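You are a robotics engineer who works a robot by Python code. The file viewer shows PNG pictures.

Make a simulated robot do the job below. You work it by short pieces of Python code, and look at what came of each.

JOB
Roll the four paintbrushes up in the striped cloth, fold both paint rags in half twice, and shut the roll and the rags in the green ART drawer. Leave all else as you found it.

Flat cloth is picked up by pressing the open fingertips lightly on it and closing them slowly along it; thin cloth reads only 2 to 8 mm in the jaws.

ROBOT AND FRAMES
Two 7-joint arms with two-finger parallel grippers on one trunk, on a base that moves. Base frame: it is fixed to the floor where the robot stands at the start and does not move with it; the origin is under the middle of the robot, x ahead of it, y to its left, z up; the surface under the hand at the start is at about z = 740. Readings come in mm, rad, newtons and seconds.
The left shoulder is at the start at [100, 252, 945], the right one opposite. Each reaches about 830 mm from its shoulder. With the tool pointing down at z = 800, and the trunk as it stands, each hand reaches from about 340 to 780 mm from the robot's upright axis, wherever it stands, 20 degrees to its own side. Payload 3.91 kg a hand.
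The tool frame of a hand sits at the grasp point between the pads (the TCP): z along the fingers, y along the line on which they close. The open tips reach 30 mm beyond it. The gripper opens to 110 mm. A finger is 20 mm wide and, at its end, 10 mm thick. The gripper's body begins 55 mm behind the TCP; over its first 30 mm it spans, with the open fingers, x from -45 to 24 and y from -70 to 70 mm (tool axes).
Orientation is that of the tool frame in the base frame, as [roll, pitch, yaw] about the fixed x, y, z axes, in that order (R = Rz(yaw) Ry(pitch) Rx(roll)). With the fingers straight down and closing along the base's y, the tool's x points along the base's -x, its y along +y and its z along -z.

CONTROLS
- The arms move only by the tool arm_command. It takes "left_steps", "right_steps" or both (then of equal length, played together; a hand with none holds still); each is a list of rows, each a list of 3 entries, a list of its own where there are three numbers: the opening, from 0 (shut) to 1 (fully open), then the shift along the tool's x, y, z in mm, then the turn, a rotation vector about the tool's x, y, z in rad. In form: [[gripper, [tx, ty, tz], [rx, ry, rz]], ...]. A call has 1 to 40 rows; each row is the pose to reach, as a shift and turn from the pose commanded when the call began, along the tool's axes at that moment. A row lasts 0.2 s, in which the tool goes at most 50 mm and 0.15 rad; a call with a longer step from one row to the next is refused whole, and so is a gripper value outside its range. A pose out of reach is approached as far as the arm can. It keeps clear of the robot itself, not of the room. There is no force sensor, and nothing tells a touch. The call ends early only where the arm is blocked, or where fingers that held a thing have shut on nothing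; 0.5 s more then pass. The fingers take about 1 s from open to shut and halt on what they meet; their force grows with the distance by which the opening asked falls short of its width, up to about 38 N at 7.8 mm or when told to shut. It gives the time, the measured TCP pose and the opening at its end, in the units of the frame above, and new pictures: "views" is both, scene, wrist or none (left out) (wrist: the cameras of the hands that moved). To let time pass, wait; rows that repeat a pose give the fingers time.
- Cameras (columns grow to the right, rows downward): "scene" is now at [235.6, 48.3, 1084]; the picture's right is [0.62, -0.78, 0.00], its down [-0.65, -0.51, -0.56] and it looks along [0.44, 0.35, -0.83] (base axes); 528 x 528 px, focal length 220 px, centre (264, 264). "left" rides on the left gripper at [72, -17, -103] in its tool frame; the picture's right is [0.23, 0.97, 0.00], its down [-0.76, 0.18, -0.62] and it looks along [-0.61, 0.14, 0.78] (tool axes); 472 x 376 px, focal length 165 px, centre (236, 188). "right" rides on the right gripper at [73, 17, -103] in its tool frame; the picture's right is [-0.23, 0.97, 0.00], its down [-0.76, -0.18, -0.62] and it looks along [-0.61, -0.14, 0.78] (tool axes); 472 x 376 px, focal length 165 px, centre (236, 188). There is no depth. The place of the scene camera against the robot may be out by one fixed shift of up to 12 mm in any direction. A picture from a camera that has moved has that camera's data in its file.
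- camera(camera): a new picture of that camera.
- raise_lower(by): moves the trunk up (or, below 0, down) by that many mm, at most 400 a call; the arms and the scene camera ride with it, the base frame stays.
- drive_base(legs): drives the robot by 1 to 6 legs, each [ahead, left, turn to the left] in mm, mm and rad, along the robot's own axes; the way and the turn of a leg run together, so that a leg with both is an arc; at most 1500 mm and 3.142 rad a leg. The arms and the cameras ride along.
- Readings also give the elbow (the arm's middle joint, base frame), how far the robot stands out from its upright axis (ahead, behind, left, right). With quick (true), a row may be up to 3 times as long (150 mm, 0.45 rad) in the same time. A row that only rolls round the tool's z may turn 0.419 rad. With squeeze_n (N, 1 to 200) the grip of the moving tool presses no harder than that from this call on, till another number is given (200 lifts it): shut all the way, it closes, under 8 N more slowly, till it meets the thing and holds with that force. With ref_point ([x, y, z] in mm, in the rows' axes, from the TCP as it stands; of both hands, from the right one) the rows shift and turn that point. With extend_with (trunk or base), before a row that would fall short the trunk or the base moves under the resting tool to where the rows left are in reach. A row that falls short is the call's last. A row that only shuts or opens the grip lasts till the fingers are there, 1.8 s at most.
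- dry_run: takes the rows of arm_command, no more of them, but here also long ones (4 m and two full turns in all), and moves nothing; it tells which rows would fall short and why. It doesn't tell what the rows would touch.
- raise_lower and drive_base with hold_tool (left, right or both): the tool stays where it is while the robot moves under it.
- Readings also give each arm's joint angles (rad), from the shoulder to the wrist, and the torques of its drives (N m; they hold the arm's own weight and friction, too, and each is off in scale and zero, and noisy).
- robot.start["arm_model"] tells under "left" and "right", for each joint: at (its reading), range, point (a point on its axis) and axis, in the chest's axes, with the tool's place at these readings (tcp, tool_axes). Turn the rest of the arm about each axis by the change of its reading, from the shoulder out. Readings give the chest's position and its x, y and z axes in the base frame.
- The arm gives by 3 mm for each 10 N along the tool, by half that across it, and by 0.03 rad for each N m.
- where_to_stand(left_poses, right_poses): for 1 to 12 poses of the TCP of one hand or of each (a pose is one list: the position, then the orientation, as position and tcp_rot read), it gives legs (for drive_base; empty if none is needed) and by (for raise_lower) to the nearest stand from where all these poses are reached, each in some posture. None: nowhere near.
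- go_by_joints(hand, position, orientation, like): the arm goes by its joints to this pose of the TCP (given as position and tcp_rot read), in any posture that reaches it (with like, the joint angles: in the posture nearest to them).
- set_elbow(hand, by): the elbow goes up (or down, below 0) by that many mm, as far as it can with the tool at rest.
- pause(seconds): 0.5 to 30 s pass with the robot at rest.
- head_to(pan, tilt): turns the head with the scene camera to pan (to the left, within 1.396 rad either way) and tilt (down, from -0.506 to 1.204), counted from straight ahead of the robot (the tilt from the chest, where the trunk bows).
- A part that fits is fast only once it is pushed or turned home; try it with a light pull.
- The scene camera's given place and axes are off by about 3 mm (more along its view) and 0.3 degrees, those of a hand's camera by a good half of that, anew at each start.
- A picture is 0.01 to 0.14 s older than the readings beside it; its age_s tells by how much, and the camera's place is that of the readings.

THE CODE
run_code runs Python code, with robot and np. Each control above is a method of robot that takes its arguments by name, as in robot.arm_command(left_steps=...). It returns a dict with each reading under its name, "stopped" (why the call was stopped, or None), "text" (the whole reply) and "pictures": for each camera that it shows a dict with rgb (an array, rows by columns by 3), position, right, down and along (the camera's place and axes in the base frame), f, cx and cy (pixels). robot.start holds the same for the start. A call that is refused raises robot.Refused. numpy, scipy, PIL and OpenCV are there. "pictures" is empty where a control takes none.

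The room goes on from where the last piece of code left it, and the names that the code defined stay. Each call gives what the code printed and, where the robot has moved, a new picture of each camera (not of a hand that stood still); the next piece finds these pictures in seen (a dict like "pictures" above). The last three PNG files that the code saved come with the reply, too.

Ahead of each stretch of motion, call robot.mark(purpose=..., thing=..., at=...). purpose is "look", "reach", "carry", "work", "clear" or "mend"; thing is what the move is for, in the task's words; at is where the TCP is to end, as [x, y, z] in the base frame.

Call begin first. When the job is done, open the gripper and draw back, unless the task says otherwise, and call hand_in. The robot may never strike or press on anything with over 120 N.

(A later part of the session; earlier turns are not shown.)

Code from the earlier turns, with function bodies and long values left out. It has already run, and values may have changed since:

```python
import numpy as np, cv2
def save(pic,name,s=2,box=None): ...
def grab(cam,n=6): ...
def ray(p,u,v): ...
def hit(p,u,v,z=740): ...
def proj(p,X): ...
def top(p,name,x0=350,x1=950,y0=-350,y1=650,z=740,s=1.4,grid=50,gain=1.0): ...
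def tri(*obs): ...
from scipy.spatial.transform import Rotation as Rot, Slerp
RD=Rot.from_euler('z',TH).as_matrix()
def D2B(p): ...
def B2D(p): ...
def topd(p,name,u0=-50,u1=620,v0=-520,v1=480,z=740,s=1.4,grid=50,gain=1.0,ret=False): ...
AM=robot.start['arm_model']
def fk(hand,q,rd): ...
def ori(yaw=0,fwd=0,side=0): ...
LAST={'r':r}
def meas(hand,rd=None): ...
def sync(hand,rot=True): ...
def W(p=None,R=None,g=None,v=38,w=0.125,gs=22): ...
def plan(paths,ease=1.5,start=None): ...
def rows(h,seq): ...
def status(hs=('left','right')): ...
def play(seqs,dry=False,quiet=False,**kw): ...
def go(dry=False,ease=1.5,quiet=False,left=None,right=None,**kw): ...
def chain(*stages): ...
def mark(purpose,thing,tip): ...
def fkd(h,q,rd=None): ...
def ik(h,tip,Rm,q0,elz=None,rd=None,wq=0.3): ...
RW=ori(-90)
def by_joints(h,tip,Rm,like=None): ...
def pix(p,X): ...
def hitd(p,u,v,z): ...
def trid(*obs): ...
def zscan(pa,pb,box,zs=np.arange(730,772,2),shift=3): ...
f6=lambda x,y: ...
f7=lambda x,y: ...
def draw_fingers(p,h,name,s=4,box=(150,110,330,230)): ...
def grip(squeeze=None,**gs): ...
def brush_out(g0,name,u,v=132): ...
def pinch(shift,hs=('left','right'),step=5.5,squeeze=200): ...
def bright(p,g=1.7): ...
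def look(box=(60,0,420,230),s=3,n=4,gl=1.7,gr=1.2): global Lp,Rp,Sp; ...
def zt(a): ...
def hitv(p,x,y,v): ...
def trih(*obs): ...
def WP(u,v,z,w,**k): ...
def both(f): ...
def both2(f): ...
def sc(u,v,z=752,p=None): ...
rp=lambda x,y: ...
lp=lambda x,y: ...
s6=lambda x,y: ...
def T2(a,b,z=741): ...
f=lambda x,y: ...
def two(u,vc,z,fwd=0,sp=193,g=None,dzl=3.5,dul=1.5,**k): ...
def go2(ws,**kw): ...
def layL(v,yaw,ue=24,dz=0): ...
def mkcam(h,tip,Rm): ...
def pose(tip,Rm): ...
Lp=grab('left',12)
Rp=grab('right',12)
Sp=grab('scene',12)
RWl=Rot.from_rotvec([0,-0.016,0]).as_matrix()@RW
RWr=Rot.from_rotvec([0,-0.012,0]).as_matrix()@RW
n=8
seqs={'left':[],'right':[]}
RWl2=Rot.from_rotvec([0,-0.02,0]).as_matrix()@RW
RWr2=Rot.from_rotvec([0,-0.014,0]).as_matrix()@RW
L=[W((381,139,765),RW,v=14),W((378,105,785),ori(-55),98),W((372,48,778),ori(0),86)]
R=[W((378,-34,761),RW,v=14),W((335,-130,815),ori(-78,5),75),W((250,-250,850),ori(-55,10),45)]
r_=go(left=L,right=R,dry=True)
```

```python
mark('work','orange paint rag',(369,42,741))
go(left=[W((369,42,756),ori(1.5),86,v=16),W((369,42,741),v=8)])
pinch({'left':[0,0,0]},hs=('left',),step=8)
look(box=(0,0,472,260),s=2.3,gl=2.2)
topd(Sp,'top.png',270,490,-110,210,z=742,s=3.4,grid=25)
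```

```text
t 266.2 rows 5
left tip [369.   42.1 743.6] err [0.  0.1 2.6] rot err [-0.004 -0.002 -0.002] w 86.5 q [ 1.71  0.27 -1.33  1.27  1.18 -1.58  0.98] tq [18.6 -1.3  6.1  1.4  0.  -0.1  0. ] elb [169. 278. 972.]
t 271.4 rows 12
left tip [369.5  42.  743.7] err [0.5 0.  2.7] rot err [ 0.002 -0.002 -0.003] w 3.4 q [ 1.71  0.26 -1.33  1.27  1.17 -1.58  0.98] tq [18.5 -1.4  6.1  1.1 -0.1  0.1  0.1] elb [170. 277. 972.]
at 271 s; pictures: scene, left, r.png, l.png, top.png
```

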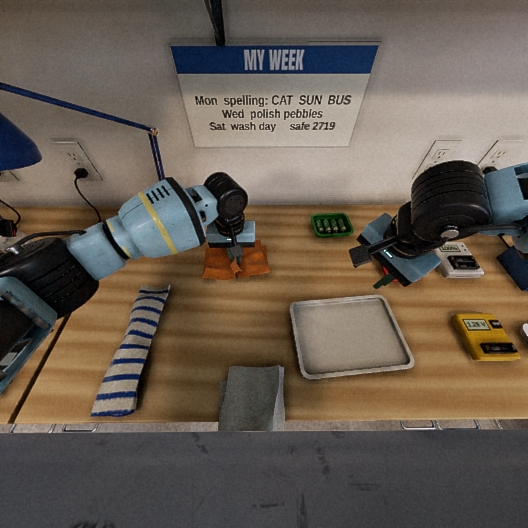

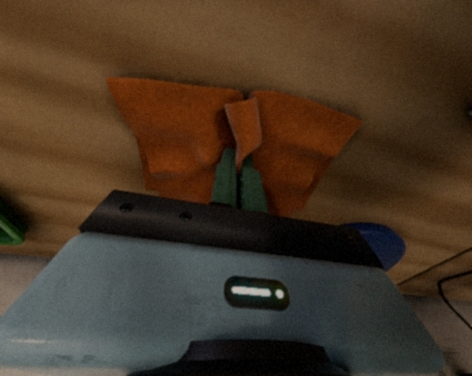

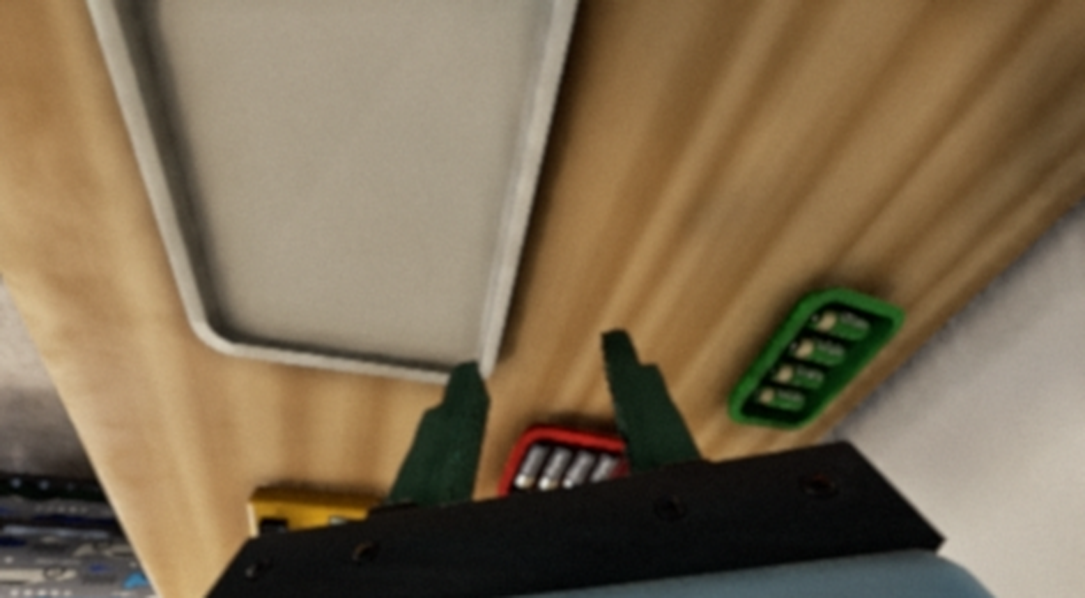

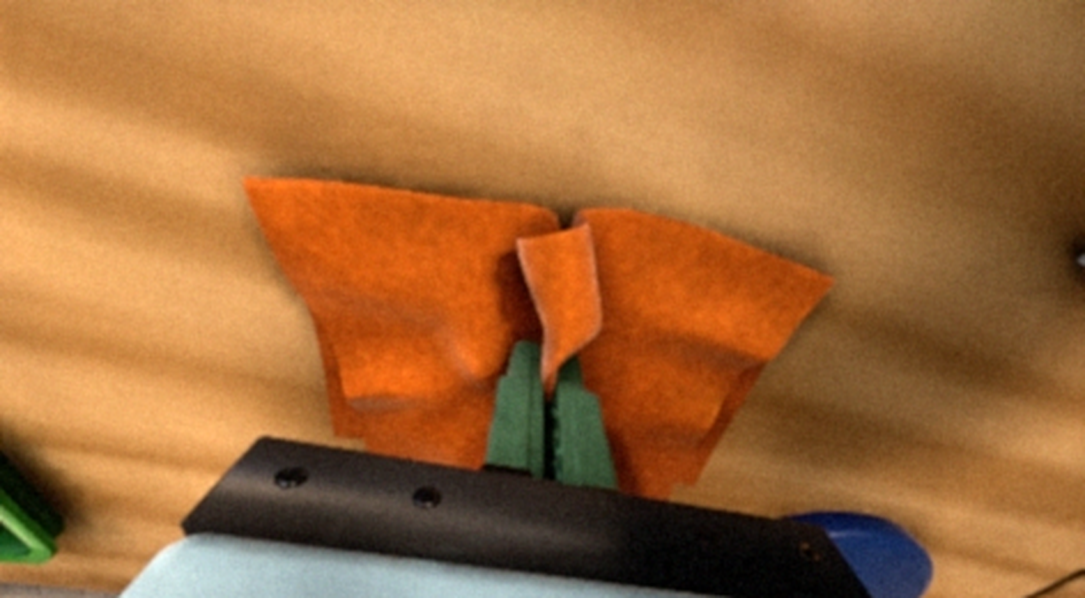

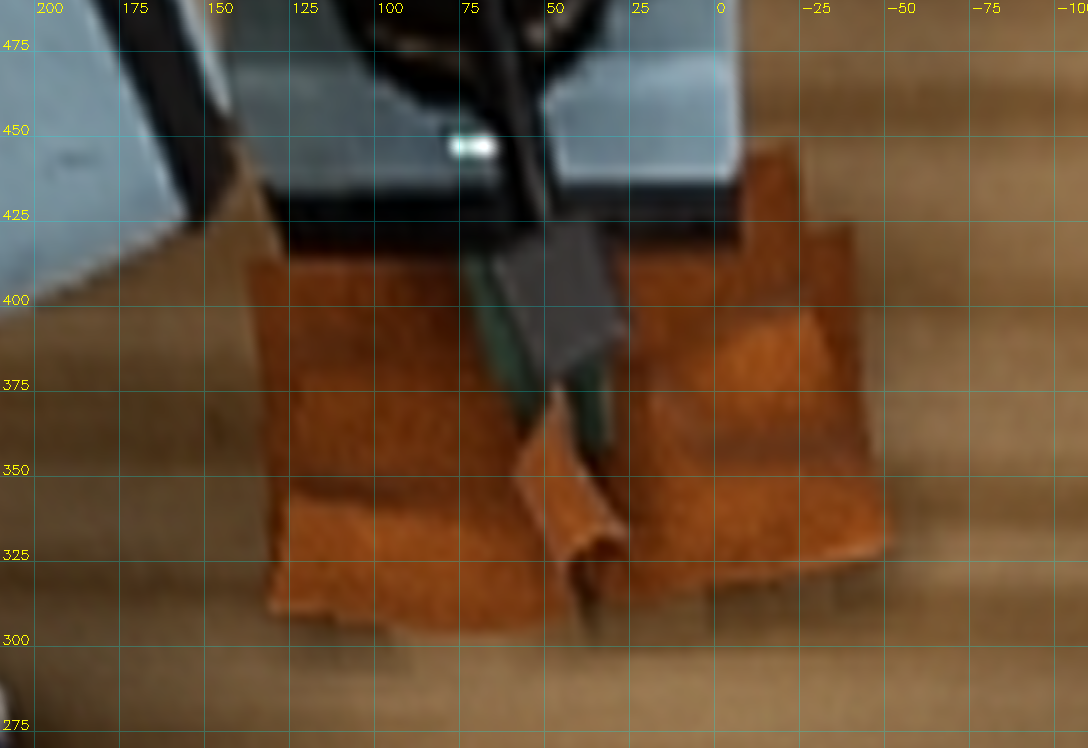

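```python
mark('work','orange paint rag',(360,48,858))
go(left=[W((368,42,790),v=14),W((362,48,858),v=18)])
look(box=(0,0,472,260),s=2.3,gl=2.0)
save(Sp,'s.png',8,(175,190,295,300))
```

```text
t 273.5 rows 9
left tip [361.7  47.6 858.7] err [-0.3 -0.4  0.7] rot err [ 0.002 -0.002 -0.003] w 3.4 q [ 1.86  0.31 -1.24  1.4   1.3  -1.78  1.05] tq [20.5 -0.2  7.5  1.1  0.1 -0.2  0.1] elb [ 181.  291. 1023.]
at 275 s; pictures: scene, left, r.png, l.png, s.png
```

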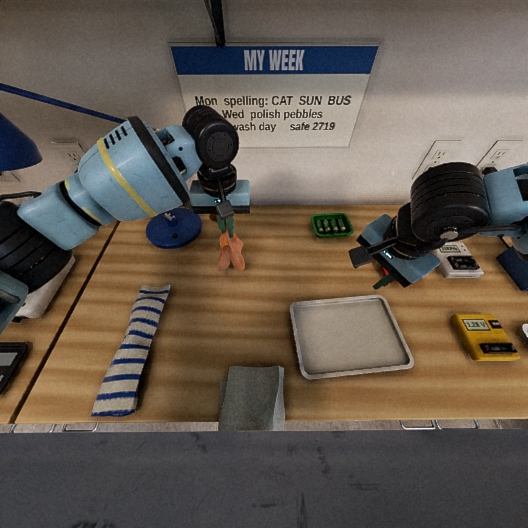

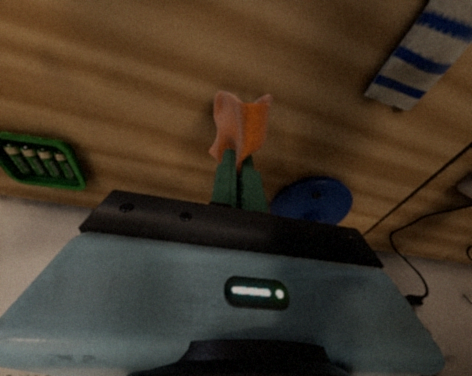

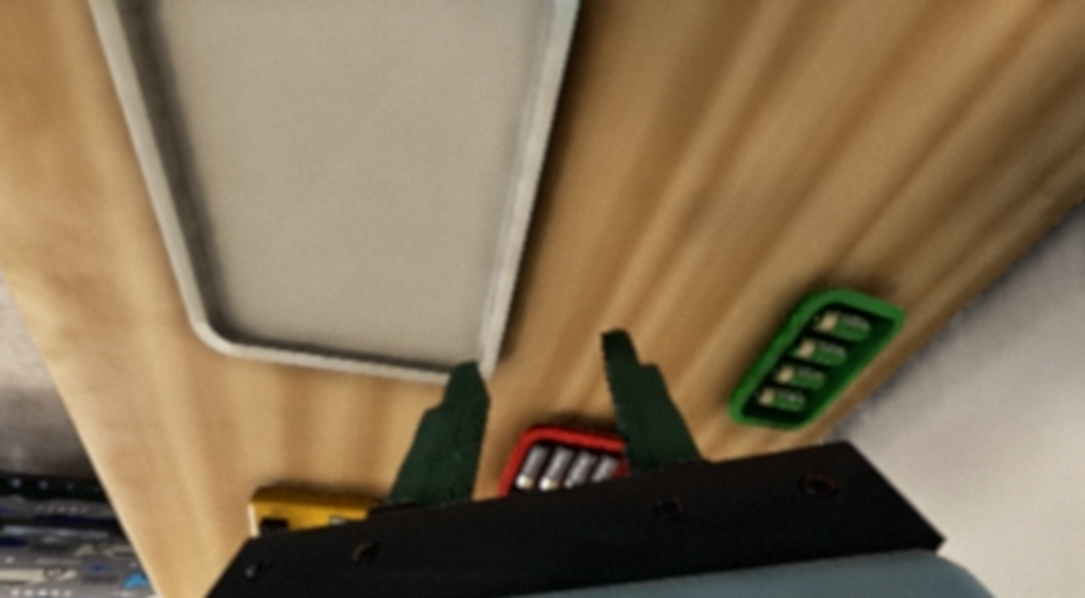

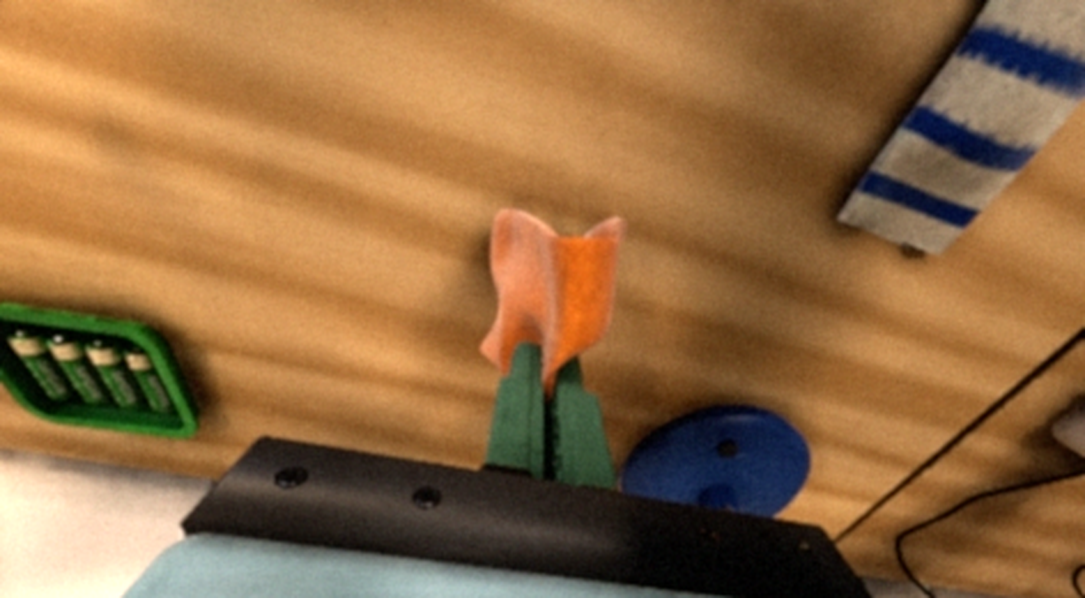

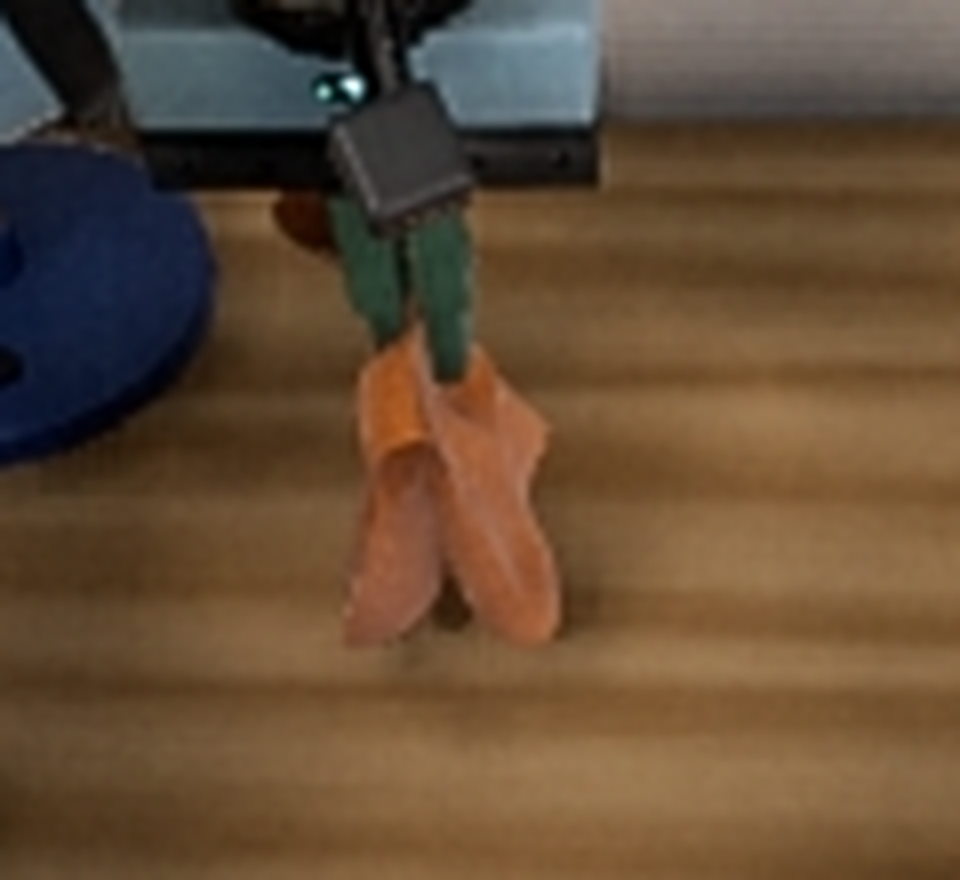

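```python
cur=np.array([-210.4,-32.1,0])
def sh(ws,st):
    d=cur-np.array([*st,0]); out=[]
    for w in ws:
        w=dict(w); w['p']=None if w['p'] is None else w['p']+d; out.append(w)
    return out
for st in [(-520,68),(-540,68),(-540,150),(-580,100)]:
    print('stand',st)
    R=[W((-110,-90,760),ori(-85,50),40),W((-75,-15,668),ori(-90,76),36),W((-2,-15,654),ori(-90,76)),W((-100,-15,654),ori(-90,76),10),W((-200,-15,650),ori(-90,60)),W((-310,-15,648),ori(-90,40))]
    go(right=sh(R,st),dry=True)
    L=[W((120,240,850),ori(0)),W((155,245,740.5),ori(0)),W((155,245,850),ori(0))]
    go(left=sh(L,st),dry=True)
```

```text
stand (-520, 68)
23 rows; right hand would fall short: row 5, 6, 7, 8, 9, 10, 11, 12, 13, 14, 15, 16, 17, 18, 19, 20, 21, 22, 23 (row 5: joint 4 at its end (1 is at the shoulder); short by 12.0 mm and 0.07 rad; the last pose is in reach with the trunk moved by 150.0 mm; with extend_with the robot looks for a place from which the rows are in reach)
12 rows; every row is in reach
stand (-540, 68)
23 rows; right hand would fall short: row 8, 9, 10, 11, 12, 13, 14, 15, 16, 17, 18, 19, 20, 21 (row 8: joint 3, 5 at its end (1 is at the shoulder); short by 11.0 mm and 0.07 rad; another posture of the arm reaches the last pose; with extend_with the robot looks for a place from which the rows are in reach)
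12 rows; every row is in reach
stand (-540, 150)
23 rows; right hand would fall short: row 6, 7, 8, 9, 10, 11, 12, 13, 14, 15, 16, 17, 18, 19, 20, 21, 22, 23 (row 6: joint 4 at its end (1 is at the shoulder); short by 8.0 mm and 0.07 rad; another posture of the arm reaches the last pose; with extend_with the robot looks for a place from which the rows are in reach)
11 rows; left hand would fall short: row 6, 7, 8, 9 (row 6: the arm is stretched; short by 11.0 mm and 0.0 rad; another posture of the arm reaches the last pose; with extend_with the robot looks for a place from which the rows are in reach)
stand (-580, 100)
23 rows; right hand would fall short: row 8, 9, 10, 11, 12, 13, 14, 15, 16, 17, 18, 19, 20, 21, 22, 23 (row 8: joint 3, 5 at its end (1 is at the shoulder); short by 20.0 mm and 0.122 rad; another posture of the arm reaches the last pose; with extend_with the robot looks for a place from which the rows are in reach)
12 rows; left hand would fall short: row 6, 7, 8, 9, 10, 11, 12 (row 6: the arm is stretched; short by 29.0 mm and 0.0 rad; no clear posture reaches the last pose from here; it does with the base 100.0 mm ahead and 0.0 to the left; it does with the tool turned by [0.07, -0.524, 0.0] rad about the base axes; with extend_with the robot looks for a place from which the rows are in reach)
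at 275 s; pictures: scene
```

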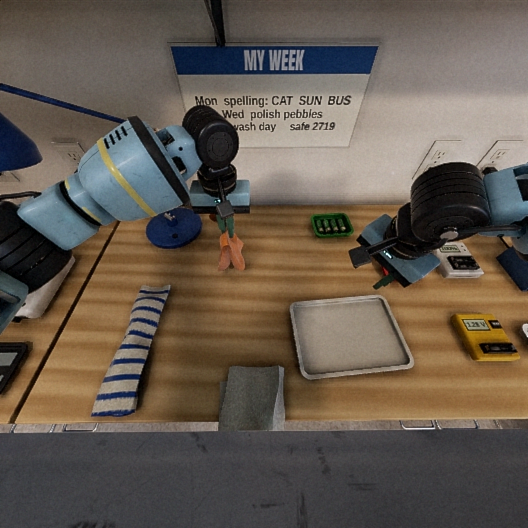

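```python
print(np.round(AM['right']['range'],2).tolist())
def oh(tilt,az,yaw=-90):
    return Rot.from_euler('z',az,degrees=True).as_matrix()@ori(yaw,tilt)
import re
def short(t): 
    return t[:230].replace('\n',' | ')
def dr(**k):
    seqs=plan({h:x for h,x in k.items()}); N=len(next(iter(seqs.values()))); kk=max(1,int(np.ceil(N/40)))
    res=robot.dry_run(**{h+'_steps':rows(h,s[::-1][::kk][::-1]) for h,s in seqs.items()}); return N,short(res['text'])
st=(-540,68)
for tilt,az in [(72,25),(72,45),(65,45),(80,45),(65,60),(60,25)]:
    Rg=oh(tilt,az); d=Rg[:,2]; g=np.array([-3,-25,653.])
    R=[W((-90,-130,770),oh(35,az*0.8),40),W(g-70*d,Rg,36),W(g,Rg),W(g+[-100,0,0],Rg,10),W(g+[-200,0,0],Rg),W(g+[-300,0,0],Rg)]
    print(tilt,az,dr(right=sh(R,st)))
```

```text
[[-1.15, 2.97], [-0.4, 2.57], [-2.57, 2.57], [0.03, 2.51], [-2.86, 2.86], [-2.01, 2.01], [-3.0, 3.0]]
72 25 (21, 'right hand would fall short: row 7, 8, 9, 10, 11, 12, 13, 14, 15, 16, 17, 18, 19, 20, 21 (row 7: joint 5 at its end (1 is at the shoulder); short by 23.0 mm and 0.105 rad; another posture of the arm reaches the last pose; with ext')
72 45 (21, 'every row is in reach')
65 45 (20, 'every row is in reach')
80 45 (22, 'every row is in reach')
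65 60 (21, 'every row is in reach')
60 25 (20, 'right hand would fall short: row 7, 8, 9, 10, 11, 12, 13, 14, 15, 16, 17, 18, 19, 20 (row 7: joint 5 at its end (1 is at the shoulder); short by 29.0 mm and 0.105 rad; another posture of the arm reaches the last pose; with extend_')
at 275 s; pictures: scene
```

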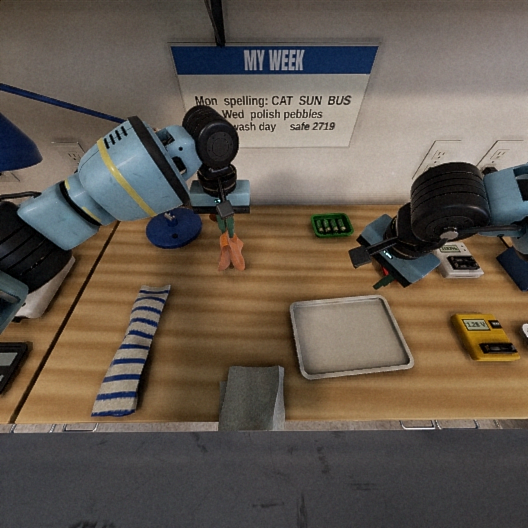

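```python
c=mkcam('left',(23.9,-14.1,755.7),ori(90,45))
for px in [(430,247),(385,272),(471,275),(440,290),(471,340),(466,168)]:
    print(px,hitd(c,*px,0),hitd(c,*px,450))
def oh2(az,pitch): return Rot.from_rotvec([0,np.radians(pitch),0]).as_matrix()@Rot.from_euler('z',az,degrees=True).as_matrix()@ori(-90,90)
for az,pitch in [(42,8),(45,8),(38,12)]:
    Rg=oh2(az,pitch); d=Rg[:,2]; g=np.array([-3,-5,654.])
    R=[W((-90,-130,770),oh(35,az*0.8),40),W(g-70*d,Rg,36),W(g,Rg),W(g+[-100,0,0],Rg,10),W(g+[-200,0,0],Rg),W(g+[-340,0,0],Rg)]
    print(az,pitch,dr(right=sh(R,st)))
save(robot.start['pictures']['left'],'l.png',2); save(robot.start['pictures']['scene'],'s.png',1.5)
```

```text
(430, 247) [-414.3  305.4    0. ] [-228.3  101.   450. ]
(385, 272) [-410.7  525.8    0. ] [-226.6  206.3  450. ]
(471, 275) [-542.5  316.2    0. ] [-289.6  106.1  450. ]
(440, 290) [-549.7  438.7    0. ] [-293.   164.7  450. ]
(471, 340) [-730.1  545.4    0. ] [-379.2  215.6  450. ]
(466, 168) [-286.1   17.3    0. ] [-167.   -36.7  450. ]
42 8 (24, 'every row is in reach')
45 8 (24, 'every row is in reach')
38 12 (23, 'every row is in reach')
at 275 s; pictures: scene, l.png, s.png
```

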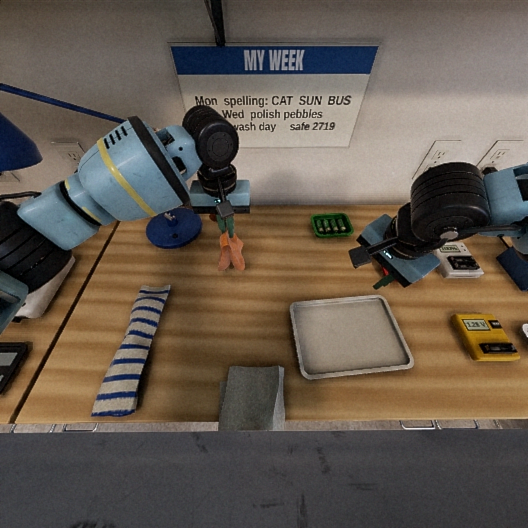

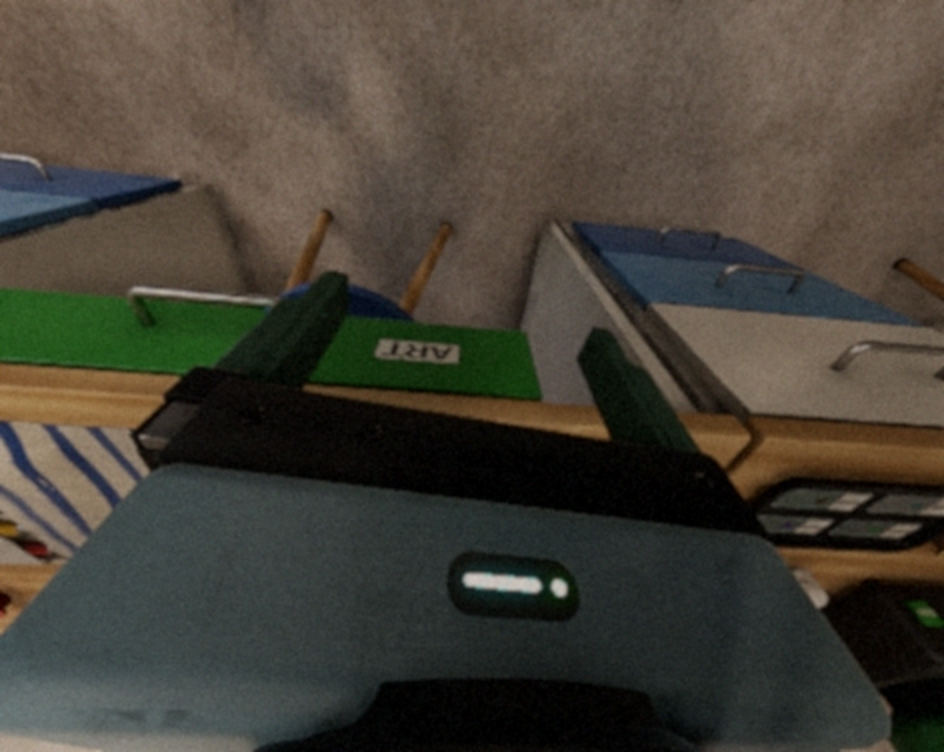

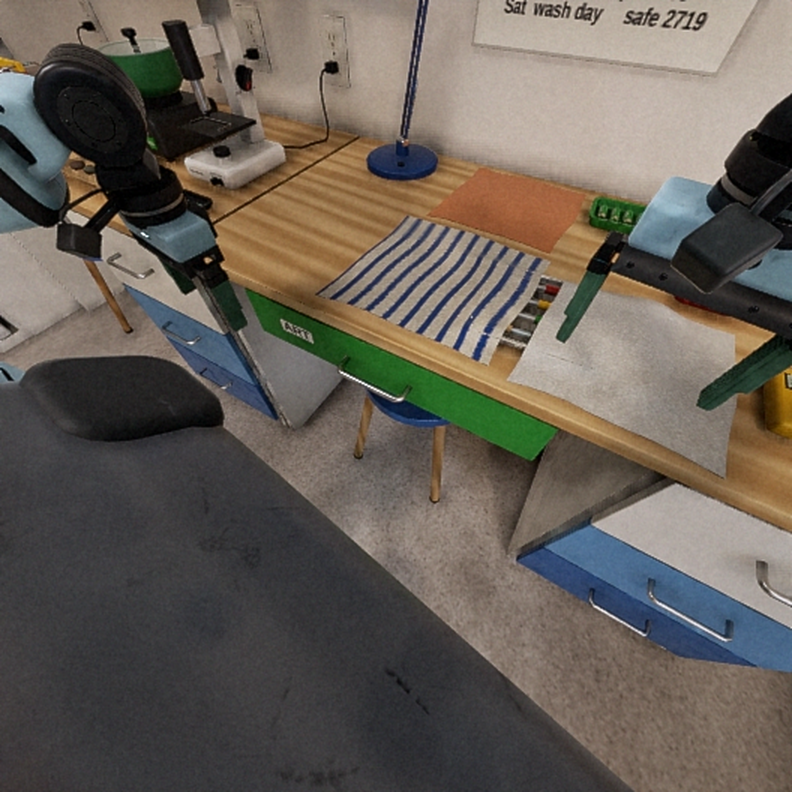

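```python
mark('carry','orange paint rag',(42,95,858))
rd=robot.drive_base(legs=[[-320,47,0]]); LAST['r']=rd
print(rd['stopped'],rd['time'],rd['robot x, y, heading'],B2D([*rd['robot x, y, heading'][:2],0]))
sync('left'); sync('right'); status()
look(box=(0,0,472,376),s=2,gl=1.6,gr=1.1)
save(Sp,'s.png',4,(130,180,400,400))
```

```text
None 277.0 [-45.9, 226.4, 0.127] [-532.54139218   13.222542      0.        ]
left tip [ 40.1  94.9 858.8] err [0. 0. 0.] rot err [0. 0. 0.] w 3.4 q [ 1.86  0.31 -1.24  1.4   1.3  -1.78  1.05] tq [21.1 -0.4  7.5  1.4 -0.  -0.   0.1] elb [-141.  339. 1023.]
right tip [ -71.4 -202.8  850.4] err [0. 0. 0.] rot err [0. 0. 0.] w 45.9 q [ 2.45  0.85 -2.07  2.17 -1.68  1.2  -0.87] tq [10.1 -1.9  4.8 -0.8  0.  -0.1 -0. ] elb [-228. -472. 1160.]
at 278 s; pictures: scene, right, left, r.png, l.png, s.png
```

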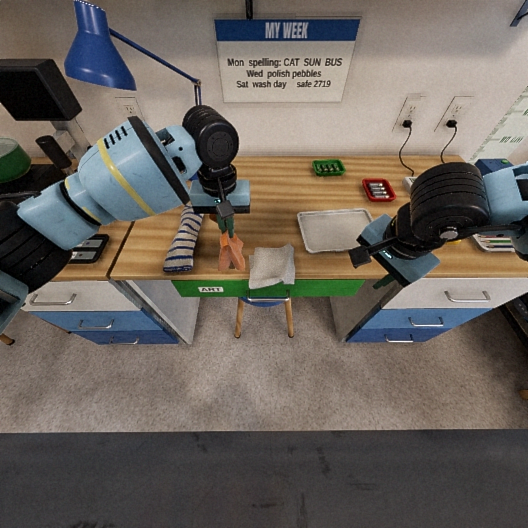

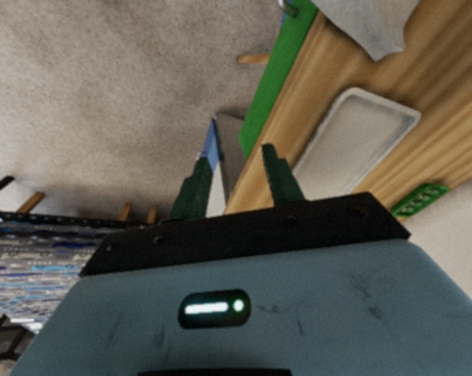

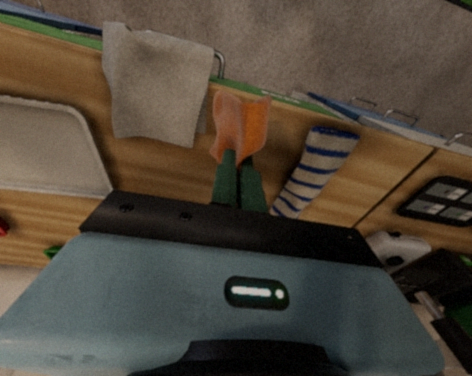

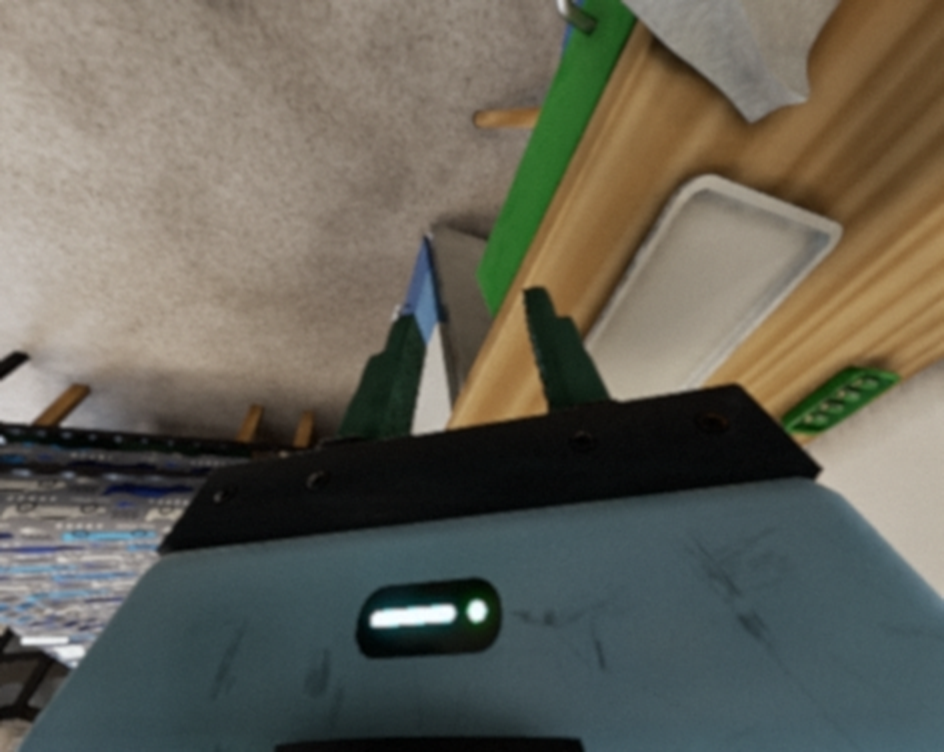

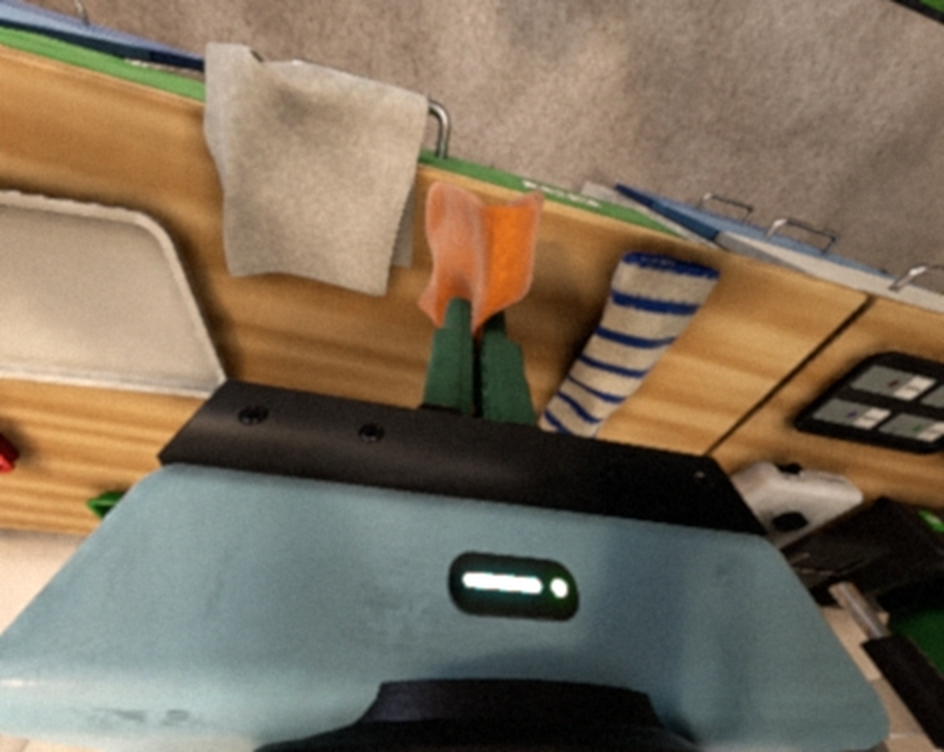

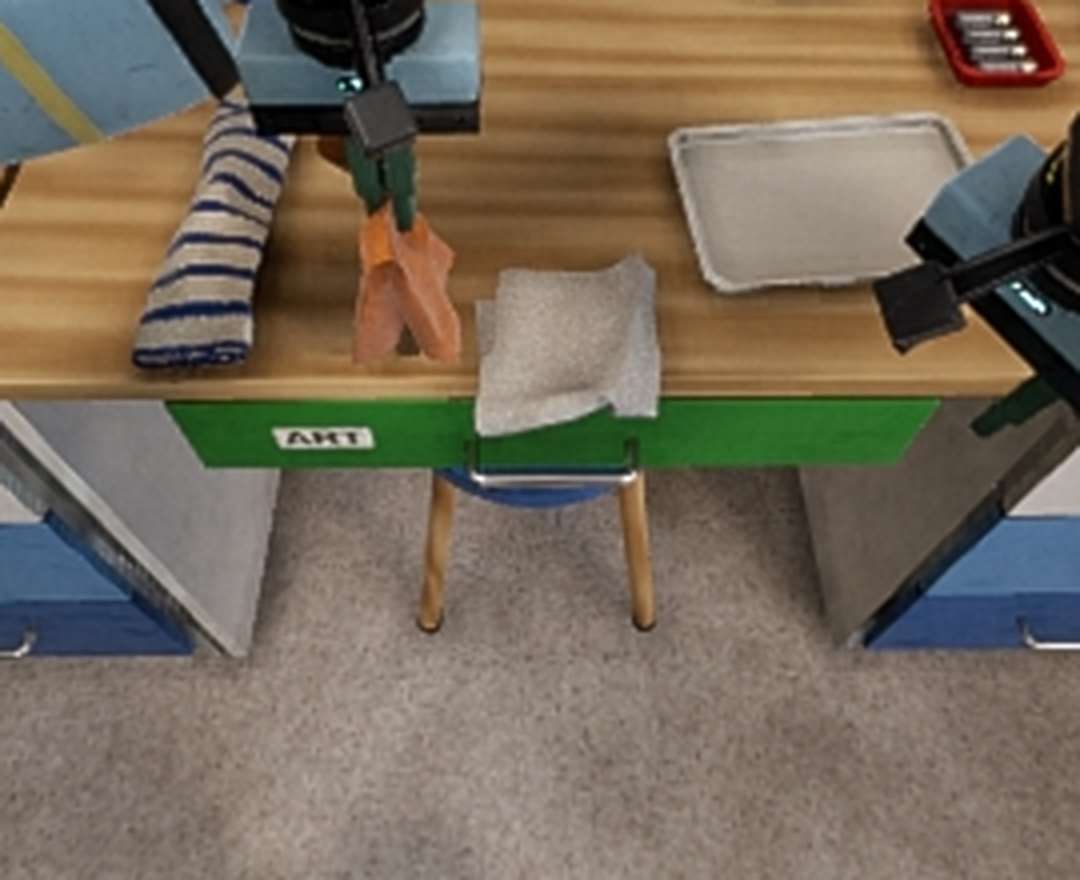

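```python
sz=lambda x,y:(Sp,130+x/4,180+y/4)
print('left bend',trid(sz(477,477),(Lp,441/2,109/2)))
print('right foot',trid(sz(632,443),(Rp,587/2,22/2)),'right bend',trid(sz(632,474),(Rp,563/2,6/2)))
print('rag L corner',trid(sz(478,435),(Lp,428/2,97/2)),'rag R corner',trid(sz(657,416),(Lp,207/2,44/2)))
print('rag far L',trid(sz(501,270),(Lp,386/2,293/2)))
def hitu(p,x,y,u):
    o,d=ray(p,x,y); o=B2D(o); d=d@RD; return (o+d*(u-o[0])/d[0]).round(1)
for u in (-14,-20): print(u,hitu(*sz(555,481),u))
print('front',hitu(*sz(207,466),20),hitu(*sz(897,464),20),hitu(*sz(166,401),20))
Rg=oh2(42,8); d=Rg[:,2]; g=np.array([-5,-8,654.])
R=[W((-95,-150,770),oh(40,36),40),W(g-75*d,Rg,40),W(g,Rg),W(g+[-100,0,0],Rg,10),W(g+[-200,0,0],Rg),W(g+[-330,0,0],Rg)]
print(dr(right=R))
```

```text
left bend (array([-27.9,  53.6, 651.2]), [2.4, 2.4])
right foot (array([-10.3, -59.4, 667.2]), [1.4, 1.4]) right bend (array([-28.6, -58.3, 656.6]), [0.4, 0.4])
rag L corner (array([-32.3,  49.3, 722.6]), [1.9, 1.9]) rag R corner (array([-24.7, -69.8, 736.3]), [2.1, 2.1])
rag far L (array([ 95.3,  37.6, 741.8]), [0.5, 0.5])
-14 [-14.   -2.8 614.6]
-20 [-20.   -2.5 626.8]
front [ 20.  290.2 573.5] [  20.  -291.6  577.7] [ 20.  288.7 679. ]
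(23, 'every row is in reach')
at 278 s; pictures: scene
```

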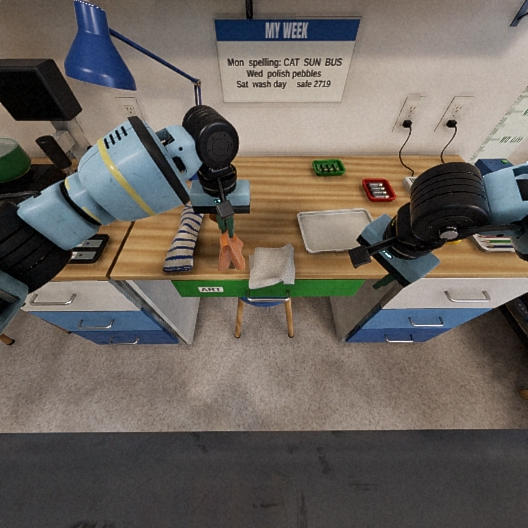

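```python
g=np.array([-22,-8,654.])
mark('reach','green ART drawer',g)
R=[W((-115,-150,770),oh(40,36),42),W(g-62*d,Rg,42)]
print(dr(right=R))
go(right=R)
look(box=(0,0,472,376),s=2.3,gl=1.6,gr=1.4)
save(Sp,'s.png',4,(130,180,400,400))
```

```text
(13, 'every row is in reach')
t 281.6 rows 13
right tip [-68.5 -49.5 660. ] err [-0.8 -0.  -0.4] rot err [-0.     0.001 -0.002] w 42.9 q [ 0.51  0.53 -0.8   1.69 -2.55 -0.18 -1.7 ] tq [ 4.5  3.   1.7  8.5  0.  -0.8  0. ] elb [-443. -391.  794.]
at 282 s; pictures: scene, right, r.png, l.png, s.png
```

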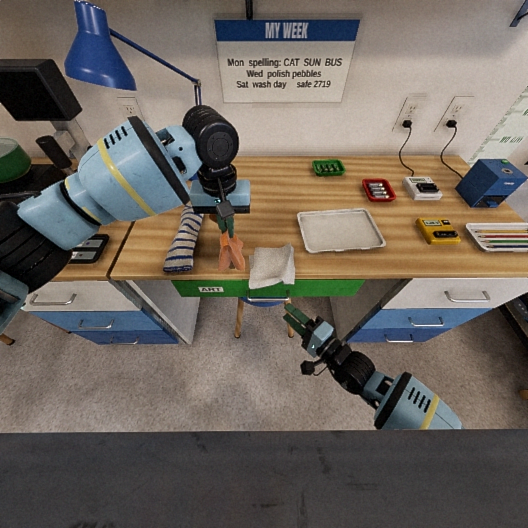

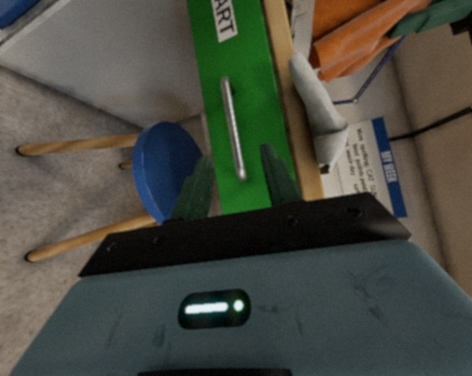

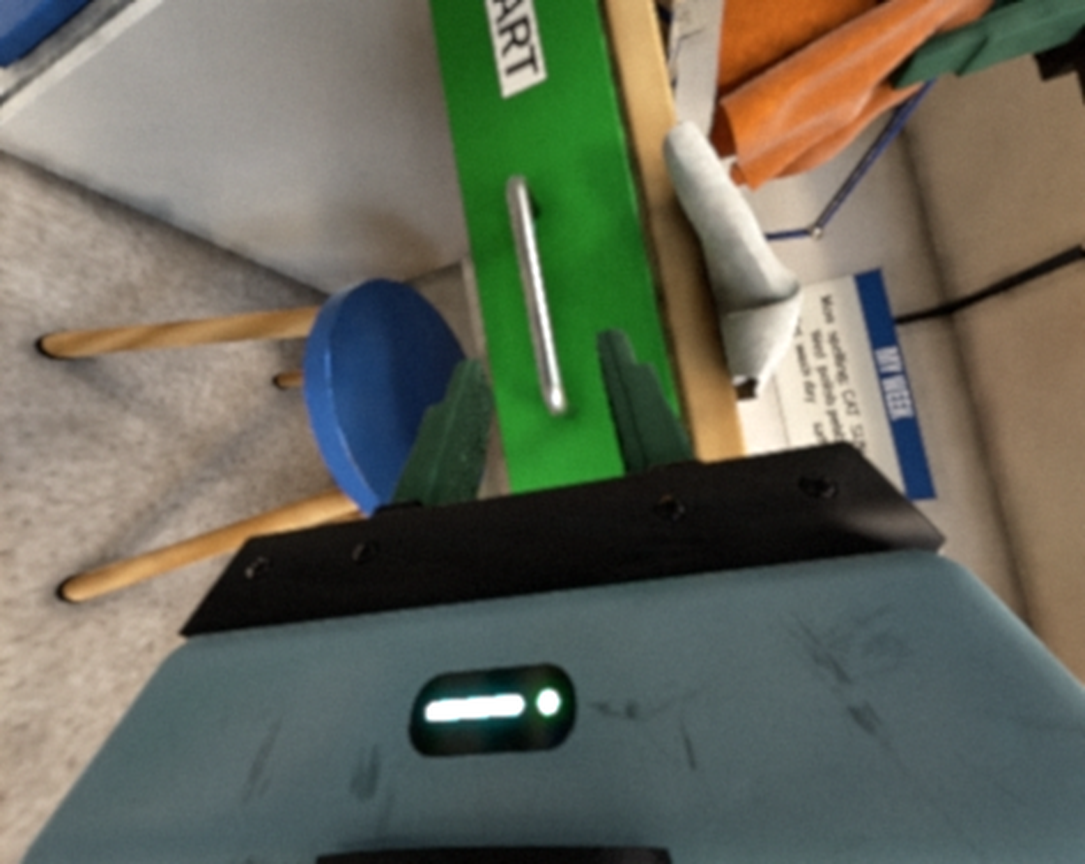

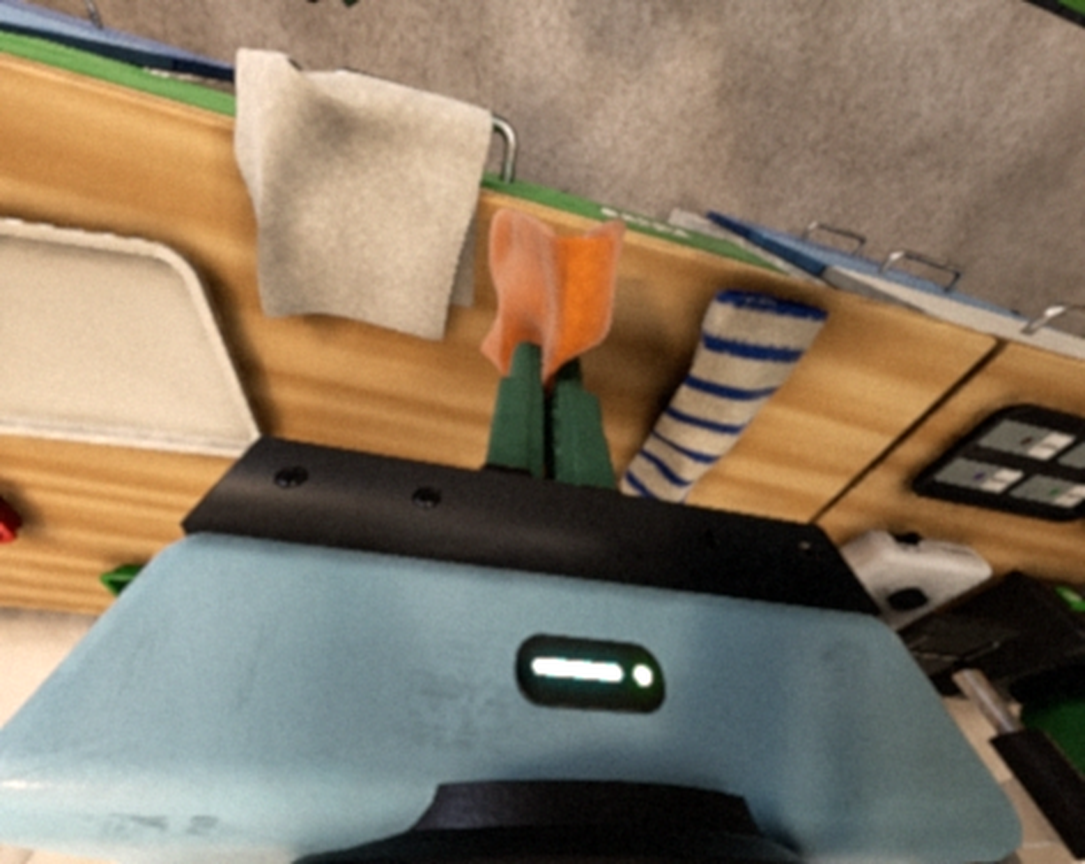

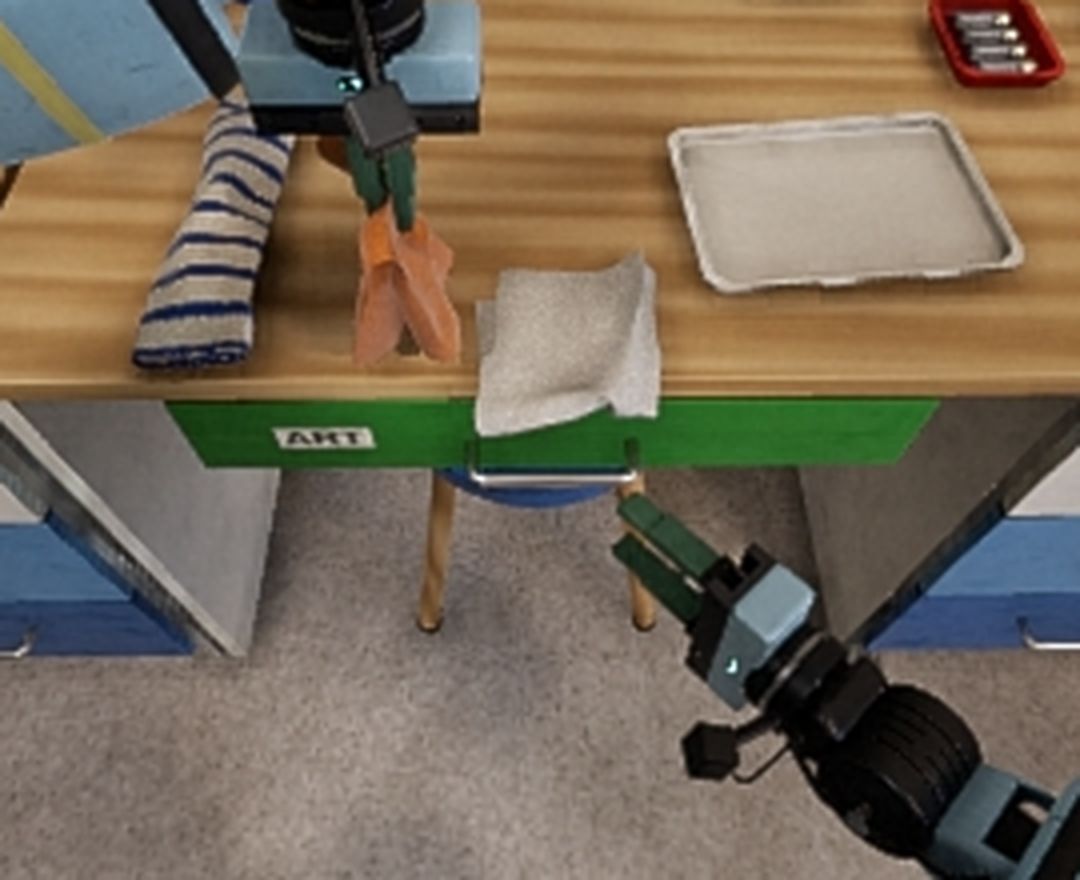

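```python
rz=lambda x,y:(Rp,x/2.3,y/2.3)
print('L bend',trid(sz(477,479),rz(516,185),(Lp,506/2.3,126/2.3)))
print('R bend',trid(sz(630,478),rz(556,405)))
print('L foot',trid(sz(472,443),rz(532,208),(Lp,507/2.3,180/2.3)))
print('label corner',trid(sz(375,447),rz(504,96)),trid(sz(370,427),rz(546,77)))
for nm,px in dict(top=(630,170),bottom=(462,190),desk_low=(640,170),desk_top=(668,100)).items(): print(nm,hitu(*rz(*px),2))
print('rag low',trid(sz(478,435),rz(667,140)))
```

```text
L bend (array([-29.5,  54.2, 652.4]), [2.0, 2.5, 4.5])
R bend (array([-30. , -58.2, 652.9]), [0.9, 0.9])
L foot (array([  0.9,  60.2, 652.1]), [1.5, 2.9, 4.2])
label corner (array([ -2.1, 135. , 647.8]), [0.2, 0.2]) (array([ -0.4, 135.3, 674.5]), [0.9, 0.9])
top [  2.   65.4 710. ]
bottom [  2.   92.3 609.3]
desk_low [  2.   63.4 715.1]
desk_top [  2.   95.6 736. ]
rag low (array([-33.6,  49.7, 725.5]), [1.6, 1.6])
at 282 s; pictures: none, as the robot has not moved
```

```python
bar=np.array([-30,-10,652.7]); g=bar+20*d
mark('reach','green ART drawer',g)
go(right=[W(g,Rg,34,v=22)],quiet=True)
grip(squeeze=200,right=0)
mark('work','green ART drawer',g+[-200,0,0])
go(right=[W(g+[-20,0,0],v=8),W(g+[-200,0,0],v=22)])
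Sp=grab('scene',4); save(Sp,'s.png',4,(130,180,400,440))
```

```text
t 283.8 rows 1
right tip [-15.2   3.6 651.3] err [0.  0.3 0.7] rot err [ 0.001 -0.003 -0.003] w 9.8 q [ 0.69  0.38 -0.89  1.48 -2.41 -0.17 -1.82] tq [ 5.3  0.9  1.1  6.7  0.  -0.3  0.2] elb [-389. -341.  781.]
t 286.9 rows 13
right tip [-207.5    1.5  652.3] err [ 7.7 -1.9  1.7] rot err [-0.003 -0.009 -0.013] w 9.8 q [ 0.16  0.45 -0.81  1.84 -2.42 -0.26 -2.15] tq [-6.   1.2 -5.3  6.1 -0.2  1.   0.1] elb [-550. -365.  795.]
at 287 s; pictures: scene, right, s.png
```

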